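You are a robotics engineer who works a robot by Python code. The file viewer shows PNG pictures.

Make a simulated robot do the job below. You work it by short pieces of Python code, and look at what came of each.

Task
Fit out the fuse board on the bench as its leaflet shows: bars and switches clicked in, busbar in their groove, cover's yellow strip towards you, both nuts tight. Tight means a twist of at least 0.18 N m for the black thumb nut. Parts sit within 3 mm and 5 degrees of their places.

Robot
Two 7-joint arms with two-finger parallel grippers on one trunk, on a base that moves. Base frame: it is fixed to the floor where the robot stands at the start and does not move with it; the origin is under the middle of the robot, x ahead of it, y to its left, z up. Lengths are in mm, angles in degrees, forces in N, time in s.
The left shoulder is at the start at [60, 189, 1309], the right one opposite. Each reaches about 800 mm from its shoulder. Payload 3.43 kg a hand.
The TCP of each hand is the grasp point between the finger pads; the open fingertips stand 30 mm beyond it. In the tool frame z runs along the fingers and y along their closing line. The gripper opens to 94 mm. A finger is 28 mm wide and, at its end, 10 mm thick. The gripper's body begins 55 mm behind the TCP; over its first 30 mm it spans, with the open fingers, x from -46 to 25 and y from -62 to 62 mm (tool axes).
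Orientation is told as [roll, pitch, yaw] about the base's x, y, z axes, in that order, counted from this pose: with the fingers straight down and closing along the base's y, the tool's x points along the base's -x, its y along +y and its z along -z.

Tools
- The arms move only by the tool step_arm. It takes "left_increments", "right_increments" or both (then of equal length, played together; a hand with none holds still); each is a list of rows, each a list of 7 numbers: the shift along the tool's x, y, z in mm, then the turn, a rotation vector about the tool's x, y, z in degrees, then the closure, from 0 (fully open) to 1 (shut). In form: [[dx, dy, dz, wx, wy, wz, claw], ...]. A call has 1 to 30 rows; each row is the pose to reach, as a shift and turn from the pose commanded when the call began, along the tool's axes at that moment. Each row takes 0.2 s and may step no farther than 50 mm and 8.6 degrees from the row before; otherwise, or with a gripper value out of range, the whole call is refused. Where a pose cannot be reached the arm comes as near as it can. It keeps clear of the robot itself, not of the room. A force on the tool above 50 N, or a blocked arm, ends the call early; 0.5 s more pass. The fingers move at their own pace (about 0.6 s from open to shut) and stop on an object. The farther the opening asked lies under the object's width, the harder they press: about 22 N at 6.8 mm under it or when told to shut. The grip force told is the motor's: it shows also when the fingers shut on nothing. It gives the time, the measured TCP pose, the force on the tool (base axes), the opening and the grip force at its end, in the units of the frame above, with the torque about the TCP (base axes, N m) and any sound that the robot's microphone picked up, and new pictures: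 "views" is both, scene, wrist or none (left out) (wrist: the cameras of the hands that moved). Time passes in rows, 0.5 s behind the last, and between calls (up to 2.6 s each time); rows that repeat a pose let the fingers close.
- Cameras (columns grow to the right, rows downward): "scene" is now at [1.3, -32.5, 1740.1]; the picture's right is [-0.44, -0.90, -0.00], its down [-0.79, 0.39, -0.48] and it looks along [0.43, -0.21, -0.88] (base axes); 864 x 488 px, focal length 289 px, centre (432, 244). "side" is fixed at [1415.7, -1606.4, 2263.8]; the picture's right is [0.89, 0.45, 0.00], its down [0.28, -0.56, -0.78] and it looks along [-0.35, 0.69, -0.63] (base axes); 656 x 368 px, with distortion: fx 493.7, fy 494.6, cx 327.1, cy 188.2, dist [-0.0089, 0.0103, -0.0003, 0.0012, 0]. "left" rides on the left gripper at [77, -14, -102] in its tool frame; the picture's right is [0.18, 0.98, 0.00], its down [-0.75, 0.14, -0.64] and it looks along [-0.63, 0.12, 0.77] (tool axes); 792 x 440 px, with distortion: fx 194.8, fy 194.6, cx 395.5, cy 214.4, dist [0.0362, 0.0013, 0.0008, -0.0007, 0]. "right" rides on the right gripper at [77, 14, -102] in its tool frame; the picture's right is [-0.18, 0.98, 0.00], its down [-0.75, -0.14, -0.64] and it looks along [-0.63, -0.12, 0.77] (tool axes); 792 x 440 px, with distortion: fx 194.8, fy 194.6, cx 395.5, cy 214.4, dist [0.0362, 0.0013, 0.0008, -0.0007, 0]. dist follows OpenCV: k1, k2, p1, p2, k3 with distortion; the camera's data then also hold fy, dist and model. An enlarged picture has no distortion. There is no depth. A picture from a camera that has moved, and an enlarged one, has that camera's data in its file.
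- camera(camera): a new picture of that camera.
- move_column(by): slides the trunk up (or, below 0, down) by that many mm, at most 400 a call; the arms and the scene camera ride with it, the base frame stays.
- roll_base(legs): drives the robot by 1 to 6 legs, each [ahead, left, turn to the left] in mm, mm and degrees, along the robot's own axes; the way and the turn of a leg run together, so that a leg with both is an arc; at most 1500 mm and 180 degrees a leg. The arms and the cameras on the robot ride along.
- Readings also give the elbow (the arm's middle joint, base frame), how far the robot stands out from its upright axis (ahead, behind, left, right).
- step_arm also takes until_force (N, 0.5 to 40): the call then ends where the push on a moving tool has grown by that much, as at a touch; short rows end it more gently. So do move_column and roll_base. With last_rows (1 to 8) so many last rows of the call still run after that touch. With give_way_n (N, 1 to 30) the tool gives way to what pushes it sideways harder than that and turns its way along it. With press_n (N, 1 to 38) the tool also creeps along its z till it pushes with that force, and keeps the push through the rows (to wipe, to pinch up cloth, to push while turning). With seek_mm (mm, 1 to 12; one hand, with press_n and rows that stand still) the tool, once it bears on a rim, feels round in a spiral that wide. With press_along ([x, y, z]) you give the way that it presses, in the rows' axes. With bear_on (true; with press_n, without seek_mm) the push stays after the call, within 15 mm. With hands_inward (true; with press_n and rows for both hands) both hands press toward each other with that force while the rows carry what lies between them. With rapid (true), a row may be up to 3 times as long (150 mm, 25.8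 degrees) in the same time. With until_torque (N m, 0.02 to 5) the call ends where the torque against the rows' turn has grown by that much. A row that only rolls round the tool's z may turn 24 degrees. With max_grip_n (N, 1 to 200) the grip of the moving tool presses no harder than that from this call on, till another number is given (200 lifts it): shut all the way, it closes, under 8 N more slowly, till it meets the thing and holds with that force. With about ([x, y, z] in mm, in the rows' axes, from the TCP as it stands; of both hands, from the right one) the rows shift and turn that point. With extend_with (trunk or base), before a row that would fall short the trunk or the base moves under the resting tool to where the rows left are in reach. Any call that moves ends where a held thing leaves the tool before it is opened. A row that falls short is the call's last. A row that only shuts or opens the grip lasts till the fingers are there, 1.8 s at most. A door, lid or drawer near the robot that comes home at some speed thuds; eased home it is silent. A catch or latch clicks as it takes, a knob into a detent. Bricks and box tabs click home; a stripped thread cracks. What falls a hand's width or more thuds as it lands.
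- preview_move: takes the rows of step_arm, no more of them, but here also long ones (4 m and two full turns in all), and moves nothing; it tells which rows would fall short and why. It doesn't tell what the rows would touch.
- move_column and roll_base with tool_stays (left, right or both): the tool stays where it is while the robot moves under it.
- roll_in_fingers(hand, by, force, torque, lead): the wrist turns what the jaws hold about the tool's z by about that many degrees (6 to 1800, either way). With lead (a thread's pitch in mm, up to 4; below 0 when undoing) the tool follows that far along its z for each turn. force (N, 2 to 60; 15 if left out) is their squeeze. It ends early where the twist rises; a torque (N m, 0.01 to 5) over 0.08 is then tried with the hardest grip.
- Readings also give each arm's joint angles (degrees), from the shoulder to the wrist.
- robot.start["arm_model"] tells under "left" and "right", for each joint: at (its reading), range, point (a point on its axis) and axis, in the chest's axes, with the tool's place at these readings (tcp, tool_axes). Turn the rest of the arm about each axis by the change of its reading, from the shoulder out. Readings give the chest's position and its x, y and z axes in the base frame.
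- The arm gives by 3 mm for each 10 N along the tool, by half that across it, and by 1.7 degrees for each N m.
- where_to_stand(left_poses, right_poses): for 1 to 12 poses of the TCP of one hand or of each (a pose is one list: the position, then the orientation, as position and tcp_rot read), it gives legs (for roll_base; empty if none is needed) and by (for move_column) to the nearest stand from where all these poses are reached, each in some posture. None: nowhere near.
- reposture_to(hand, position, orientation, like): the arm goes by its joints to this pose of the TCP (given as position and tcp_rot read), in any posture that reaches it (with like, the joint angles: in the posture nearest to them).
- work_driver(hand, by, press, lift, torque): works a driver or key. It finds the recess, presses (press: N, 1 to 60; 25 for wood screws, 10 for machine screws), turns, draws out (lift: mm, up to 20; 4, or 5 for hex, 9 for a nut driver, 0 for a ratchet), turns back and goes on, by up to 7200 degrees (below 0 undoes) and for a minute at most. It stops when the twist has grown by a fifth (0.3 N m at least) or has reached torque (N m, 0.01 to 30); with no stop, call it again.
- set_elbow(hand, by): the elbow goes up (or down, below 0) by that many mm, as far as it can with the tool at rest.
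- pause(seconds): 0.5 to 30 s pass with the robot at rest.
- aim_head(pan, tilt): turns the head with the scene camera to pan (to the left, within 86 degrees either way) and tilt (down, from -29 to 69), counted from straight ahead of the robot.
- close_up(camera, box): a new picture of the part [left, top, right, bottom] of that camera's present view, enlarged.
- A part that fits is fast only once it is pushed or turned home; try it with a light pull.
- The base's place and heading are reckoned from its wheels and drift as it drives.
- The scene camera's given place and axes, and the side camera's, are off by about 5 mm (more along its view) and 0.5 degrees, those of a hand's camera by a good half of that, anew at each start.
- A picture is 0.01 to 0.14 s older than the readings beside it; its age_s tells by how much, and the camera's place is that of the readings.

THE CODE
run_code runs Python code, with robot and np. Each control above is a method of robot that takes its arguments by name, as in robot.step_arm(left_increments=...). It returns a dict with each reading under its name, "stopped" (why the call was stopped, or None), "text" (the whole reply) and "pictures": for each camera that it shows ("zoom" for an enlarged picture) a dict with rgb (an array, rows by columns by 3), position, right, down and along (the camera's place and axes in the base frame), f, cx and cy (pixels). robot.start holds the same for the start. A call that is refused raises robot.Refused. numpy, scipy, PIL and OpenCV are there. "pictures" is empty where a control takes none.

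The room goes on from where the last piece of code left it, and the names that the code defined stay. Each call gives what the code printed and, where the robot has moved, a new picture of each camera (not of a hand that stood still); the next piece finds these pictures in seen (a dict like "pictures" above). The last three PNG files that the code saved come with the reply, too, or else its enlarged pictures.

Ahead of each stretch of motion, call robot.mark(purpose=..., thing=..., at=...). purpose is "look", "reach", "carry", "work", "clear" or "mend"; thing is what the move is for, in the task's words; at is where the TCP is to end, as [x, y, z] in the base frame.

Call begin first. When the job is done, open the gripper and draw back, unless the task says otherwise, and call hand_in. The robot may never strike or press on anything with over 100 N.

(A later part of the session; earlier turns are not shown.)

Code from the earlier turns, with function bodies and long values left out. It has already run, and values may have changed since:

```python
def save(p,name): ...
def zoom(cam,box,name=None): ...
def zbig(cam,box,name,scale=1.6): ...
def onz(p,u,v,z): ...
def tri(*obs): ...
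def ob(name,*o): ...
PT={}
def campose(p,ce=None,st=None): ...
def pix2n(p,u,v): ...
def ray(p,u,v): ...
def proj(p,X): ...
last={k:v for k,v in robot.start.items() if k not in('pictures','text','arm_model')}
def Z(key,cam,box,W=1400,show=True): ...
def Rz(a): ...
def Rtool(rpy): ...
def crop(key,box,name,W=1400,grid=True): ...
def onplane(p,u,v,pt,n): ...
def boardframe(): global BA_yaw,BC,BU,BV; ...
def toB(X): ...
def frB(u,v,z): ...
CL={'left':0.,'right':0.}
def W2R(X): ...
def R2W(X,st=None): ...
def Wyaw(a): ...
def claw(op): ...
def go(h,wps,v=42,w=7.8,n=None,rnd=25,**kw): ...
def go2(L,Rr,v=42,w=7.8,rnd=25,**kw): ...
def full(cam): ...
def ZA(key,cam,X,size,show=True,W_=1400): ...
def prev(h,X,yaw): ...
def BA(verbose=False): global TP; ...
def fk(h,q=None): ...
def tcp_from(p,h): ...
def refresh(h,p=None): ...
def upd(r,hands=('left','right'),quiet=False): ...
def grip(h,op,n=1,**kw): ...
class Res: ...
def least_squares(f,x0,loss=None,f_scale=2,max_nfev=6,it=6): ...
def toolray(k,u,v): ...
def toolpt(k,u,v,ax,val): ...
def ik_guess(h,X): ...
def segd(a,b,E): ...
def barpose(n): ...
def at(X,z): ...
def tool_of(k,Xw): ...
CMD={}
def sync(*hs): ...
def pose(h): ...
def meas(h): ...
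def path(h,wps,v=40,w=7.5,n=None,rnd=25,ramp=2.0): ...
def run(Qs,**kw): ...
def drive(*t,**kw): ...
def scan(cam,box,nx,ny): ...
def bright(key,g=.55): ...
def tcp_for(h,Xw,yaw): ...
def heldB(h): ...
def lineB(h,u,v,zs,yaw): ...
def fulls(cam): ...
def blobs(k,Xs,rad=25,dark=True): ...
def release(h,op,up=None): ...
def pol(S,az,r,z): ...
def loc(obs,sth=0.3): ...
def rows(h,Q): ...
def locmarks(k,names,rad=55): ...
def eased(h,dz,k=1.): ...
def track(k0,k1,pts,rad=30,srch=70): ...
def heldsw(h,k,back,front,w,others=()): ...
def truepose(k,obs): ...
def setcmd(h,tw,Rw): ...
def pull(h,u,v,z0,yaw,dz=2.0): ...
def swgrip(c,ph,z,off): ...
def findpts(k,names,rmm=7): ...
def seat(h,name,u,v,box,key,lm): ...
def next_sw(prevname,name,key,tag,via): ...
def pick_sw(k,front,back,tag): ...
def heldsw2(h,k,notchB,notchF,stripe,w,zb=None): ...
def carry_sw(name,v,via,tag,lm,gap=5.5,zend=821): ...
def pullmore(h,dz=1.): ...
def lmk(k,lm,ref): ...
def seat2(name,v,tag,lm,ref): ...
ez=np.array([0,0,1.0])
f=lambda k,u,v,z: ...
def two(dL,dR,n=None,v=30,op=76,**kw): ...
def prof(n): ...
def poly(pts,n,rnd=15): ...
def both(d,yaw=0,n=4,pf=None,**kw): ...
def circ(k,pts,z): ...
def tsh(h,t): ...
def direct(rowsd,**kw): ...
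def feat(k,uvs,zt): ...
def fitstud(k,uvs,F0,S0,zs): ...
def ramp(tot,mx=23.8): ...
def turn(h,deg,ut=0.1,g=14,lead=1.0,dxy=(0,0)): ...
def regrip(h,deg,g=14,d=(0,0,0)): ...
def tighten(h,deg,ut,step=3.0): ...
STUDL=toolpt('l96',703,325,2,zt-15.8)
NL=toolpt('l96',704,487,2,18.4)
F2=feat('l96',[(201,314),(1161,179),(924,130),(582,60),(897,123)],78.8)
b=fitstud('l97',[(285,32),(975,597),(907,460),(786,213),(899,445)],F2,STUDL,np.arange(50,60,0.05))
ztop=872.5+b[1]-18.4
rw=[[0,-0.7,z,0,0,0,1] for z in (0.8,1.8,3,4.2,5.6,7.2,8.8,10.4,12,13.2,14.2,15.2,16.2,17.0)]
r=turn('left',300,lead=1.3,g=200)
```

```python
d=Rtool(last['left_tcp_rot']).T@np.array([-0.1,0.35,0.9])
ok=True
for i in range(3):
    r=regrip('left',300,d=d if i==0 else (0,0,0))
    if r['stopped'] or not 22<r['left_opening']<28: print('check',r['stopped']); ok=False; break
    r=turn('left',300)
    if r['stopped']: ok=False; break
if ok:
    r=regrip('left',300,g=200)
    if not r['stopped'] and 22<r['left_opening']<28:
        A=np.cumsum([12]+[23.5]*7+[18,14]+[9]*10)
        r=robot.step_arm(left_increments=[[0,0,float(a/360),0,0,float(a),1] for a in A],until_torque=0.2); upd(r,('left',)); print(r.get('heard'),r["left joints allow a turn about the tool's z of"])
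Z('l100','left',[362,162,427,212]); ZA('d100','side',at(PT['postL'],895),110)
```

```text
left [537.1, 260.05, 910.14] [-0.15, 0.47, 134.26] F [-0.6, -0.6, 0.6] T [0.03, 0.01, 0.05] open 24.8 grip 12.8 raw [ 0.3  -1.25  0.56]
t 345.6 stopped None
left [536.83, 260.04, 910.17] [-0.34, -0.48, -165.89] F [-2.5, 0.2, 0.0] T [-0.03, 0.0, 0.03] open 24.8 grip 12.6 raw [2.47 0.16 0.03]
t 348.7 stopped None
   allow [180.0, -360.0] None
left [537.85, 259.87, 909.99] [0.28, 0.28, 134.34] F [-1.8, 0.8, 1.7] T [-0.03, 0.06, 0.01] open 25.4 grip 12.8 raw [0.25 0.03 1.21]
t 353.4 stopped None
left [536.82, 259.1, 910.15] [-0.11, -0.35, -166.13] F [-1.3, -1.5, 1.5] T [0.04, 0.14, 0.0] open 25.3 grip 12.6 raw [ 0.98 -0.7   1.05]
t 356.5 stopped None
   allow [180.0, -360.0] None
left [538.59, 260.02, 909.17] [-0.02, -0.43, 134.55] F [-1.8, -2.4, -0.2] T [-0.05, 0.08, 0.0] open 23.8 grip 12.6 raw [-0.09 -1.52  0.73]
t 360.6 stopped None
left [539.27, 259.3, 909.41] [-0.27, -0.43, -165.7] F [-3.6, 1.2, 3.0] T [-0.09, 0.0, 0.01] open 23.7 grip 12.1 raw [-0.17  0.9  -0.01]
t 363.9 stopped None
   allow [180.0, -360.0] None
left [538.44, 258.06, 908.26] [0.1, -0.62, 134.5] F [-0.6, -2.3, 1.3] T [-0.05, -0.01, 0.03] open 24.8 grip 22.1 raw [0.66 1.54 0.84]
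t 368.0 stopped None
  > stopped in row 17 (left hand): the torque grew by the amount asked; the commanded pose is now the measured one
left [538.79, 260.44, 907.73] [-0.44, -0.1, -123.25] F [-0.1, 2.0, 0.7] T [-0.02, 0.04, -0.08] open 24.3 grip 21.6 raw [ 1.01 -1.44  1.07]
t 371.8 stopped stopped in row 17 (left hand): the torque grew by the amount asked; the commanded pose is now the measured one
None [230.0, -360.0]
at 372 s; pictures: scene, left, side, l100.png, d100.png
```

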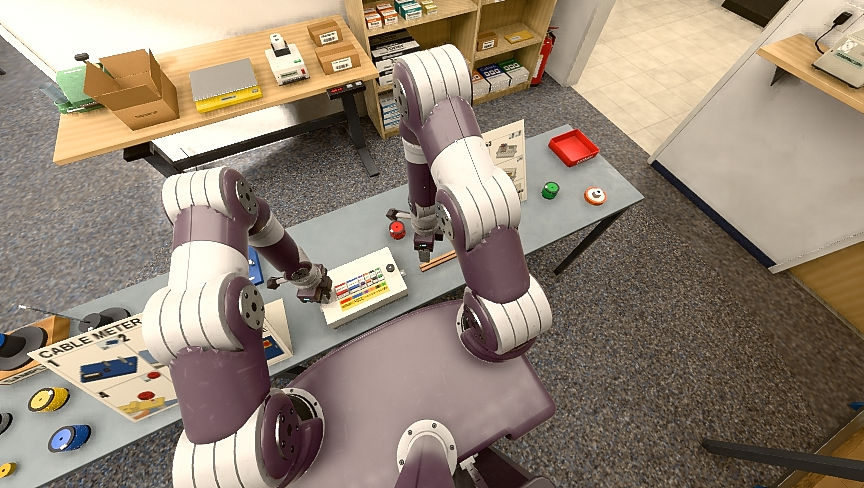

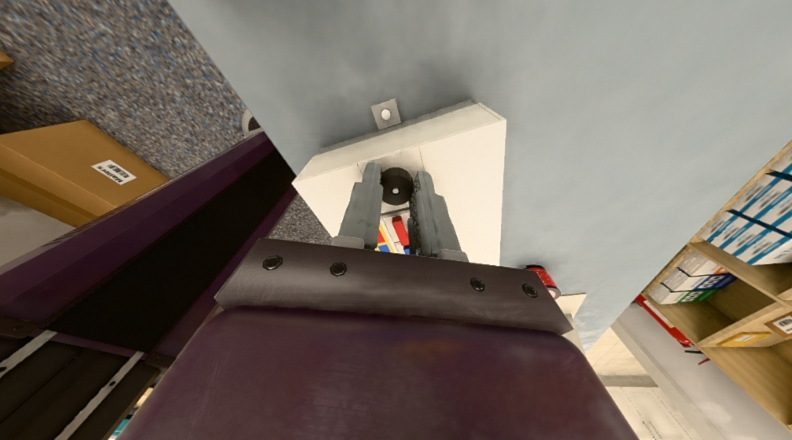

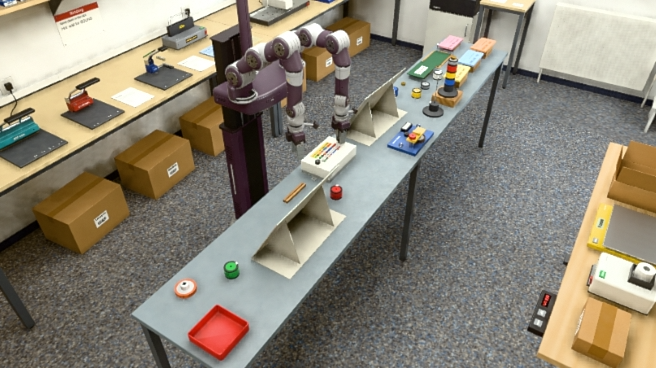

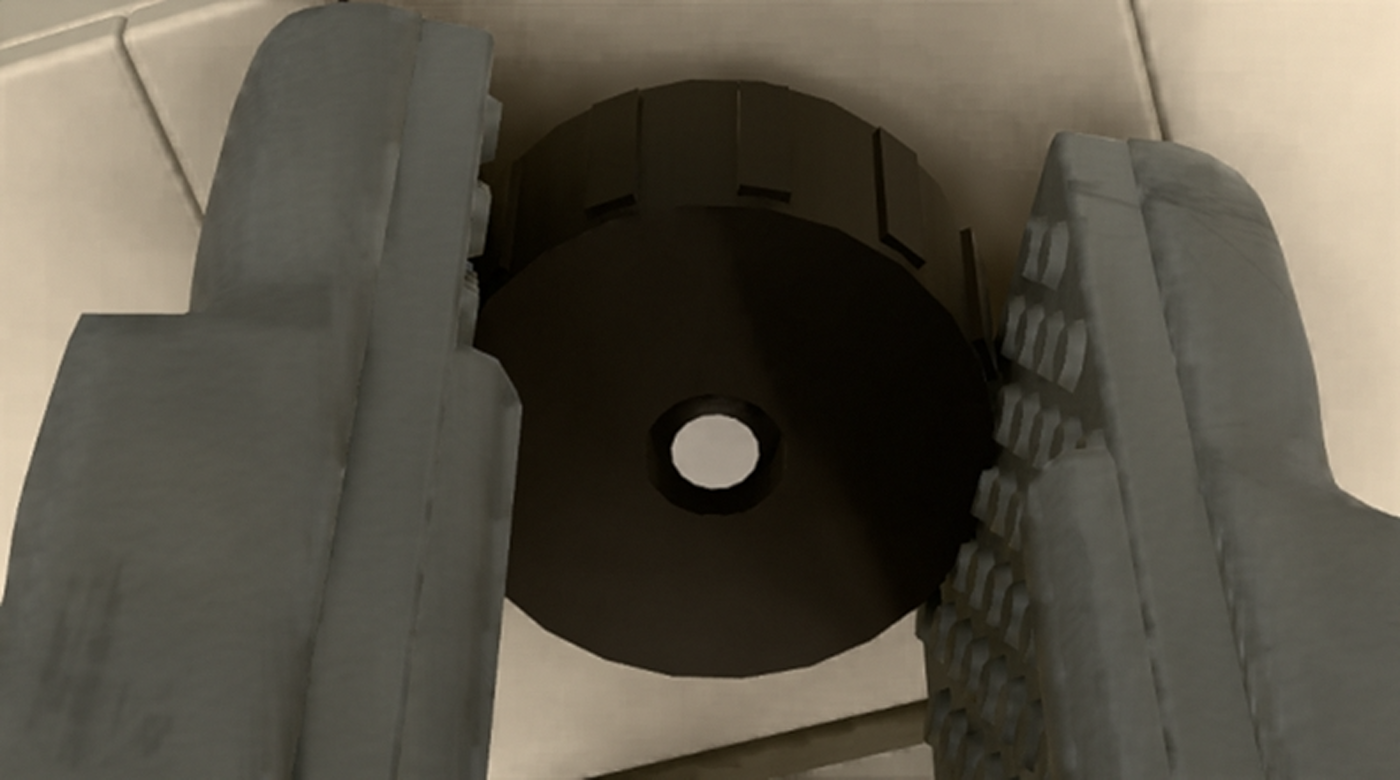

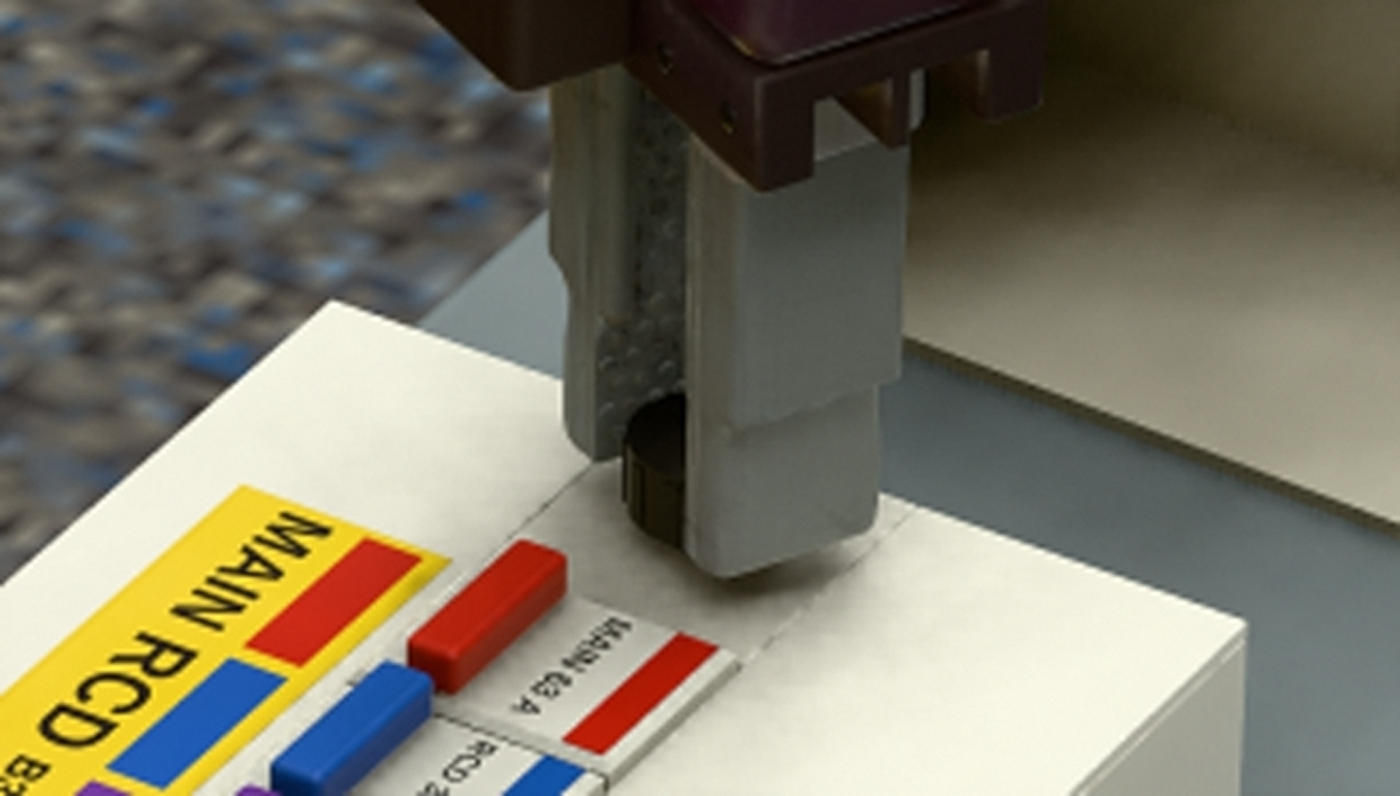

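```python
r=tighten('left',5,0.5,step=2.5)
Z('l101','left',[362,162,427,212])
```

```text
left [538.72, 260.48, 908.44] [-0.49, 0.03, -127.49] F [-0.2, 1.4, 2.1] T [-0.02, -0.05, 0.32] open 24.9 grip 21.6 raw [ 0.88 -1.98  0.36]
t 372.5 stopped None
   allow [220.0, -360.0] None [-11.5, 60.3, 12.3, 107.6, -68.9, 0.3, -41.8]
at 372 s; pictures: scene, left, side, l101.png
```

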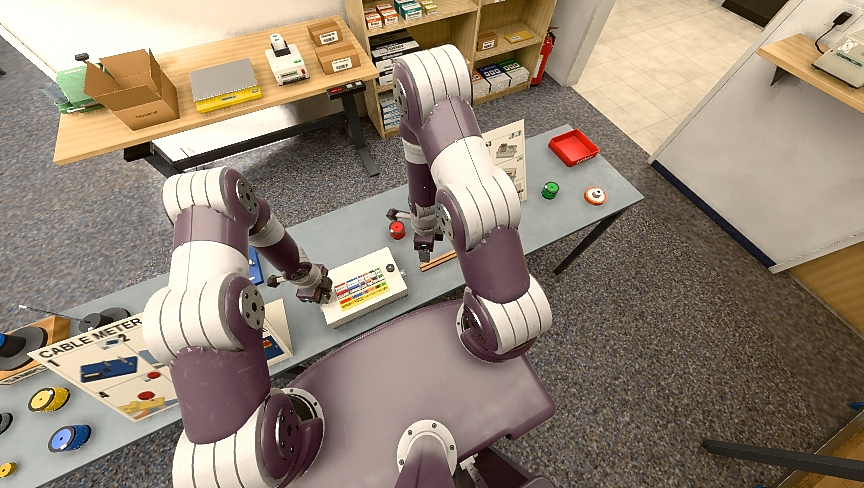

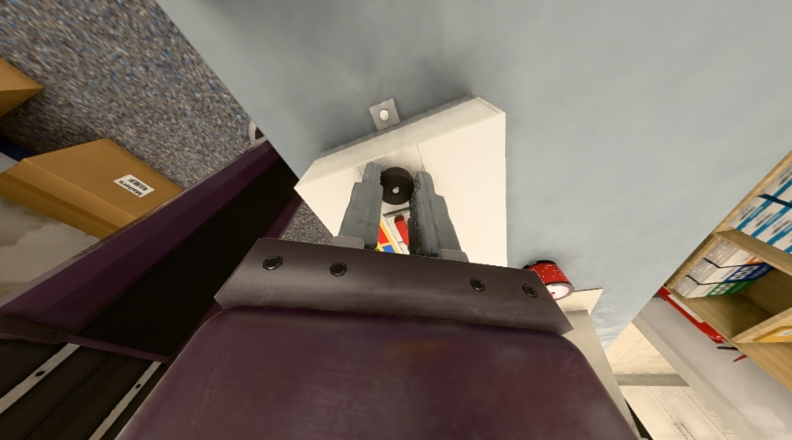

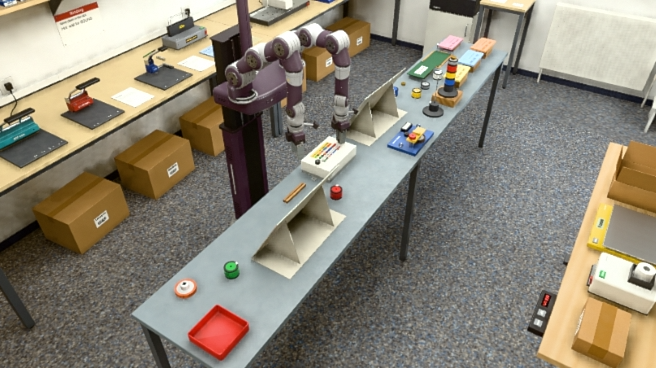

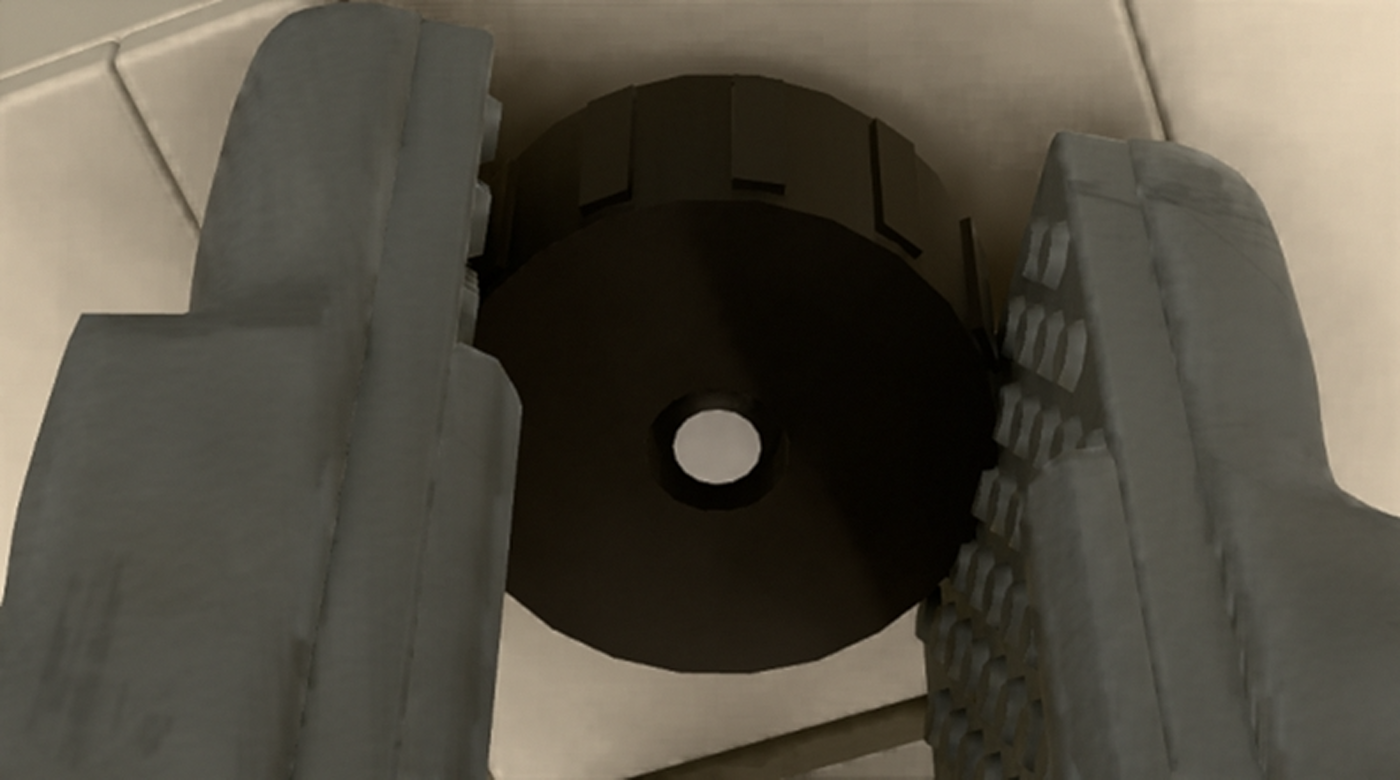

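```python
sync('left'); CL['left']=1.0
pL=CMD['left'][:3].copy(); eL=pL+np.array([-65,15,125.])
robot.mark(purpose='clear',thing='left black thumb nut',at=[float(x) for x in eL])
release('left',34)
r=go('left',[(pL+35*ez,None,34),(eL,None,60)],v=26,rnd=12)
ZA('s102','scene',frB(0,0,872),400); ZA('d102','side',frB(0,0,850),380); Z('d103','side',[120,20,520,368])
```

```text
> left_mean force: [0.12, 0.02, 0.44]
  > right_mean force: [0.0, 0.25, 0.03]
left [536.34, 260.29, 906.71] [-0.78, 0.0, -128.03] F [-0.2, -0.2, 0.2] T [0.0, -0.01, -0.01] open 34.3 grip 0.0 raw [2.16 0.51 2.29]
t 374.0 stopped None
   miss left [-2.38 -0.19 -1.73]
left [472.1, 277.8, 1032.16] [-0.51, -0.28, -128.03] F [0.6, 0.1, 0.1] T [0.01, 0.02, 0.0] open 58.4 grip 0.1 raw [ 0.5  -1.6   0.14]
t 376.0 stopped None
   miss left [-1.62  2.32 -1.28]
at 376 s; pictures: scene, left, side, s102.png, d102.png, d103.png
```

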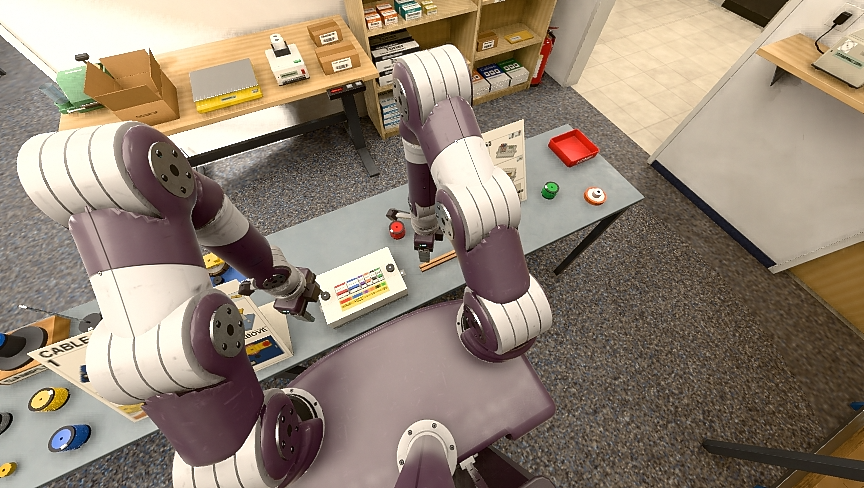

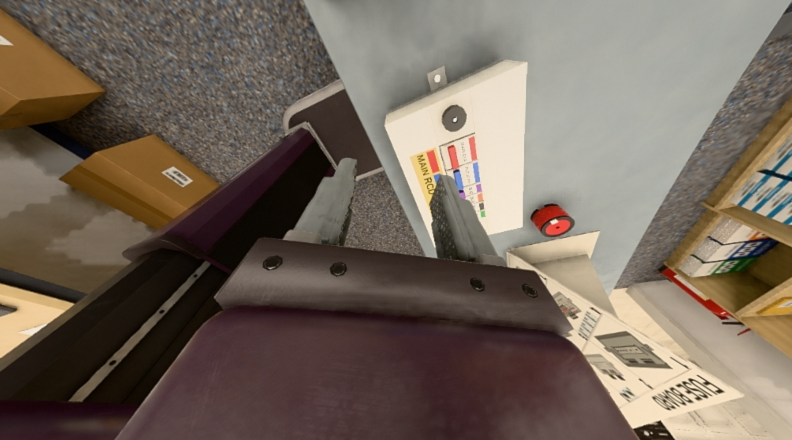

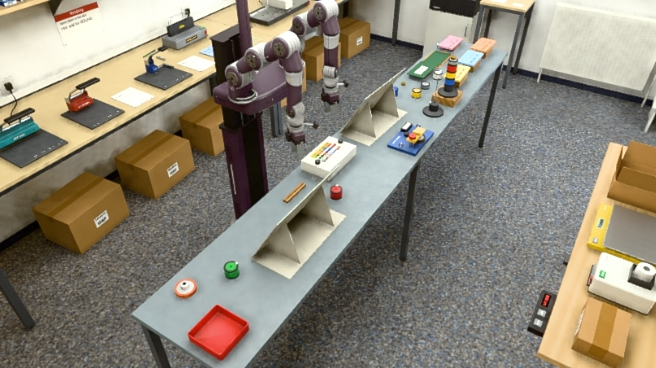

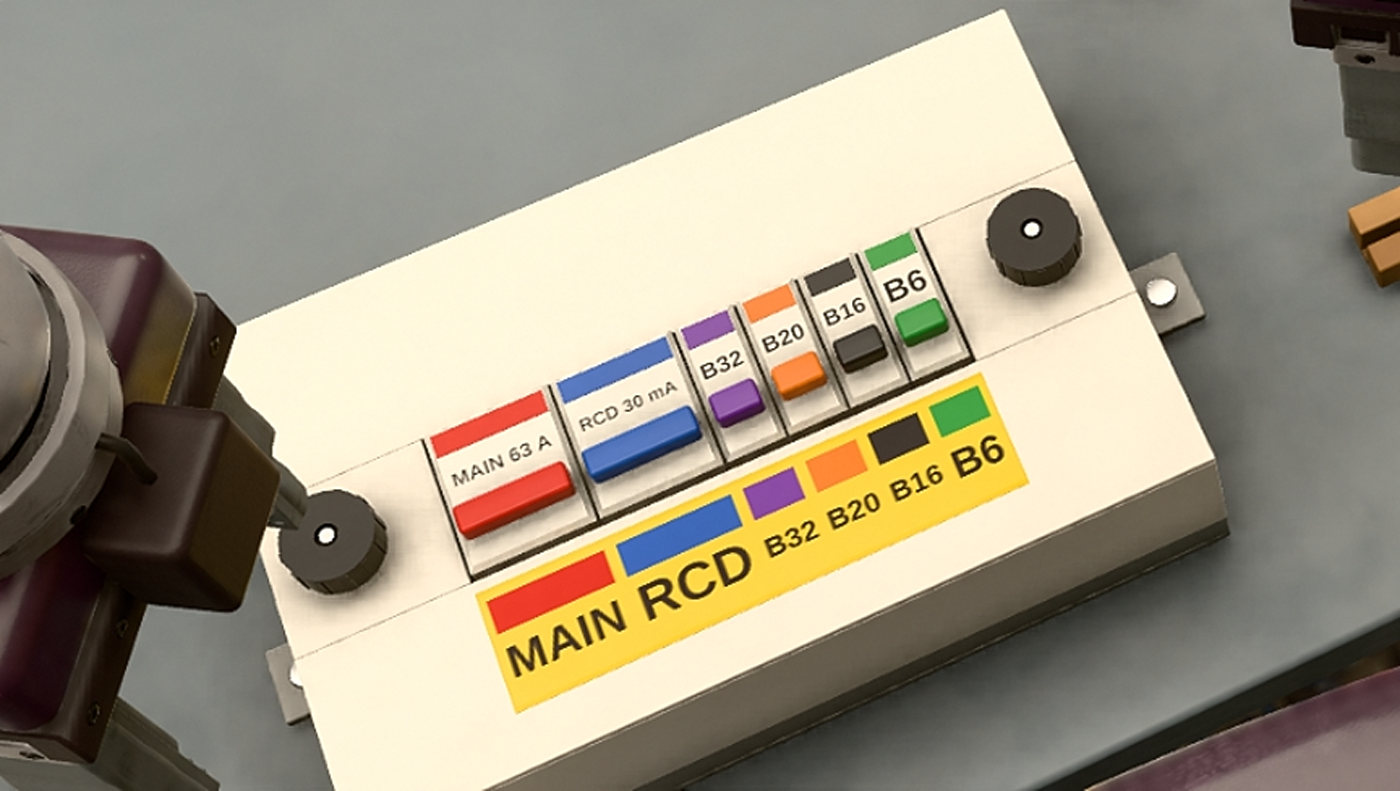

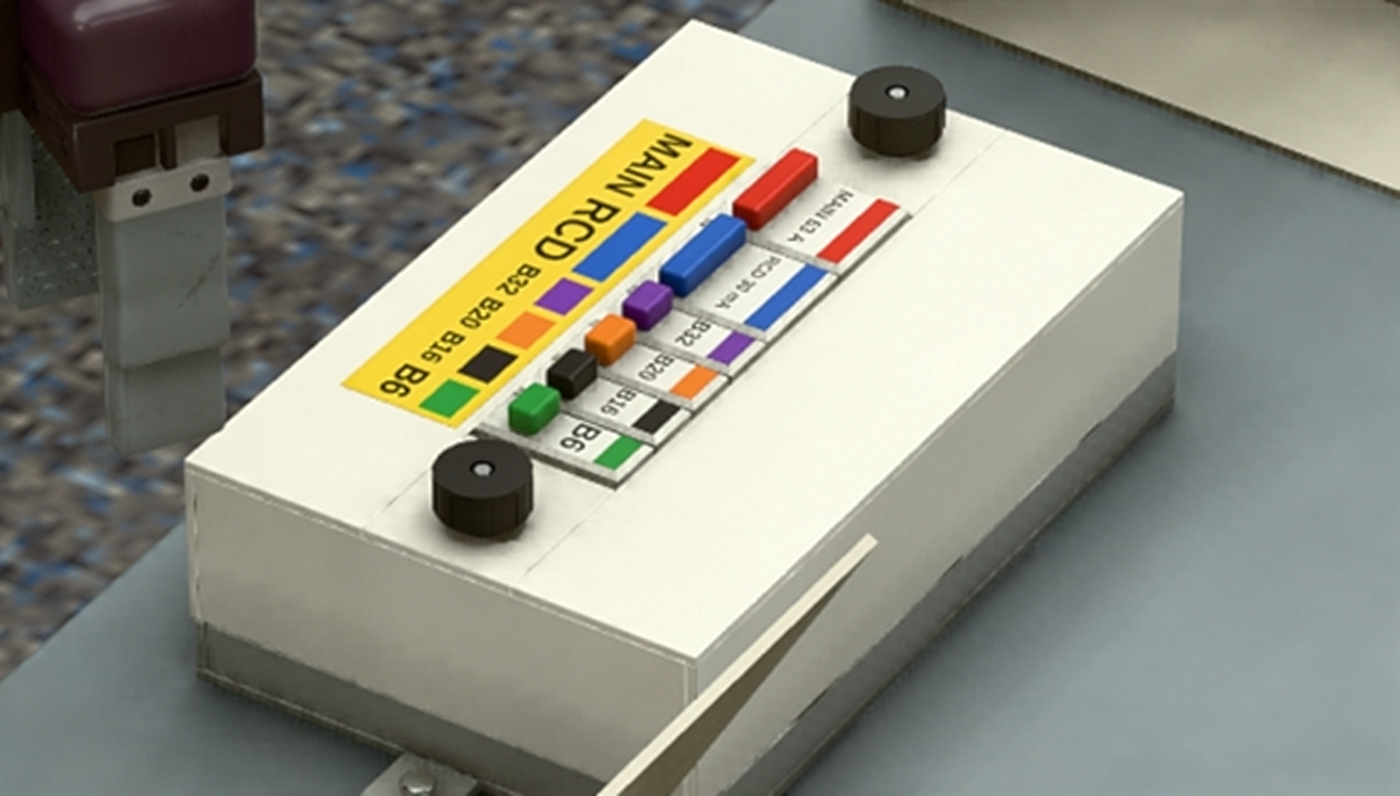

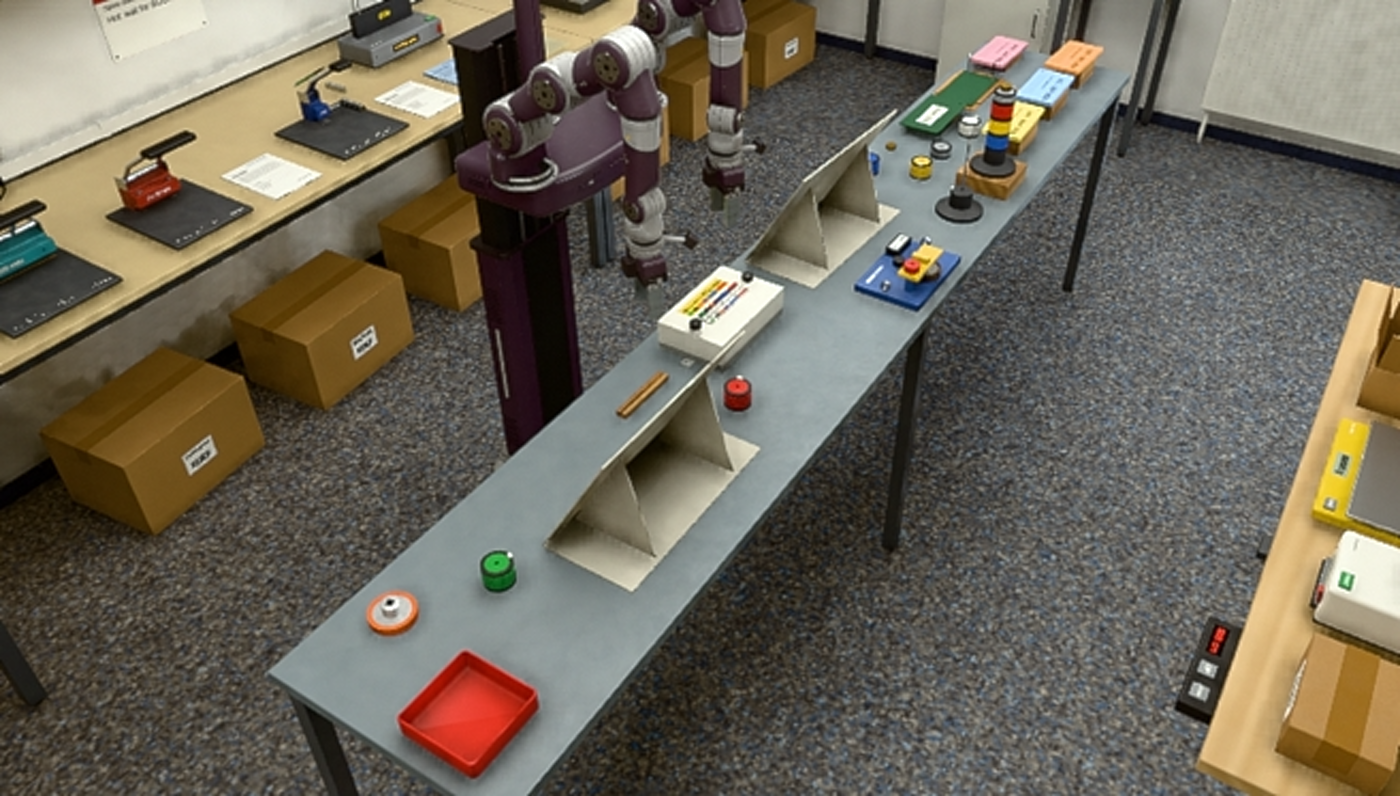

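Request:
hand_in()

```text
Handed in.
```

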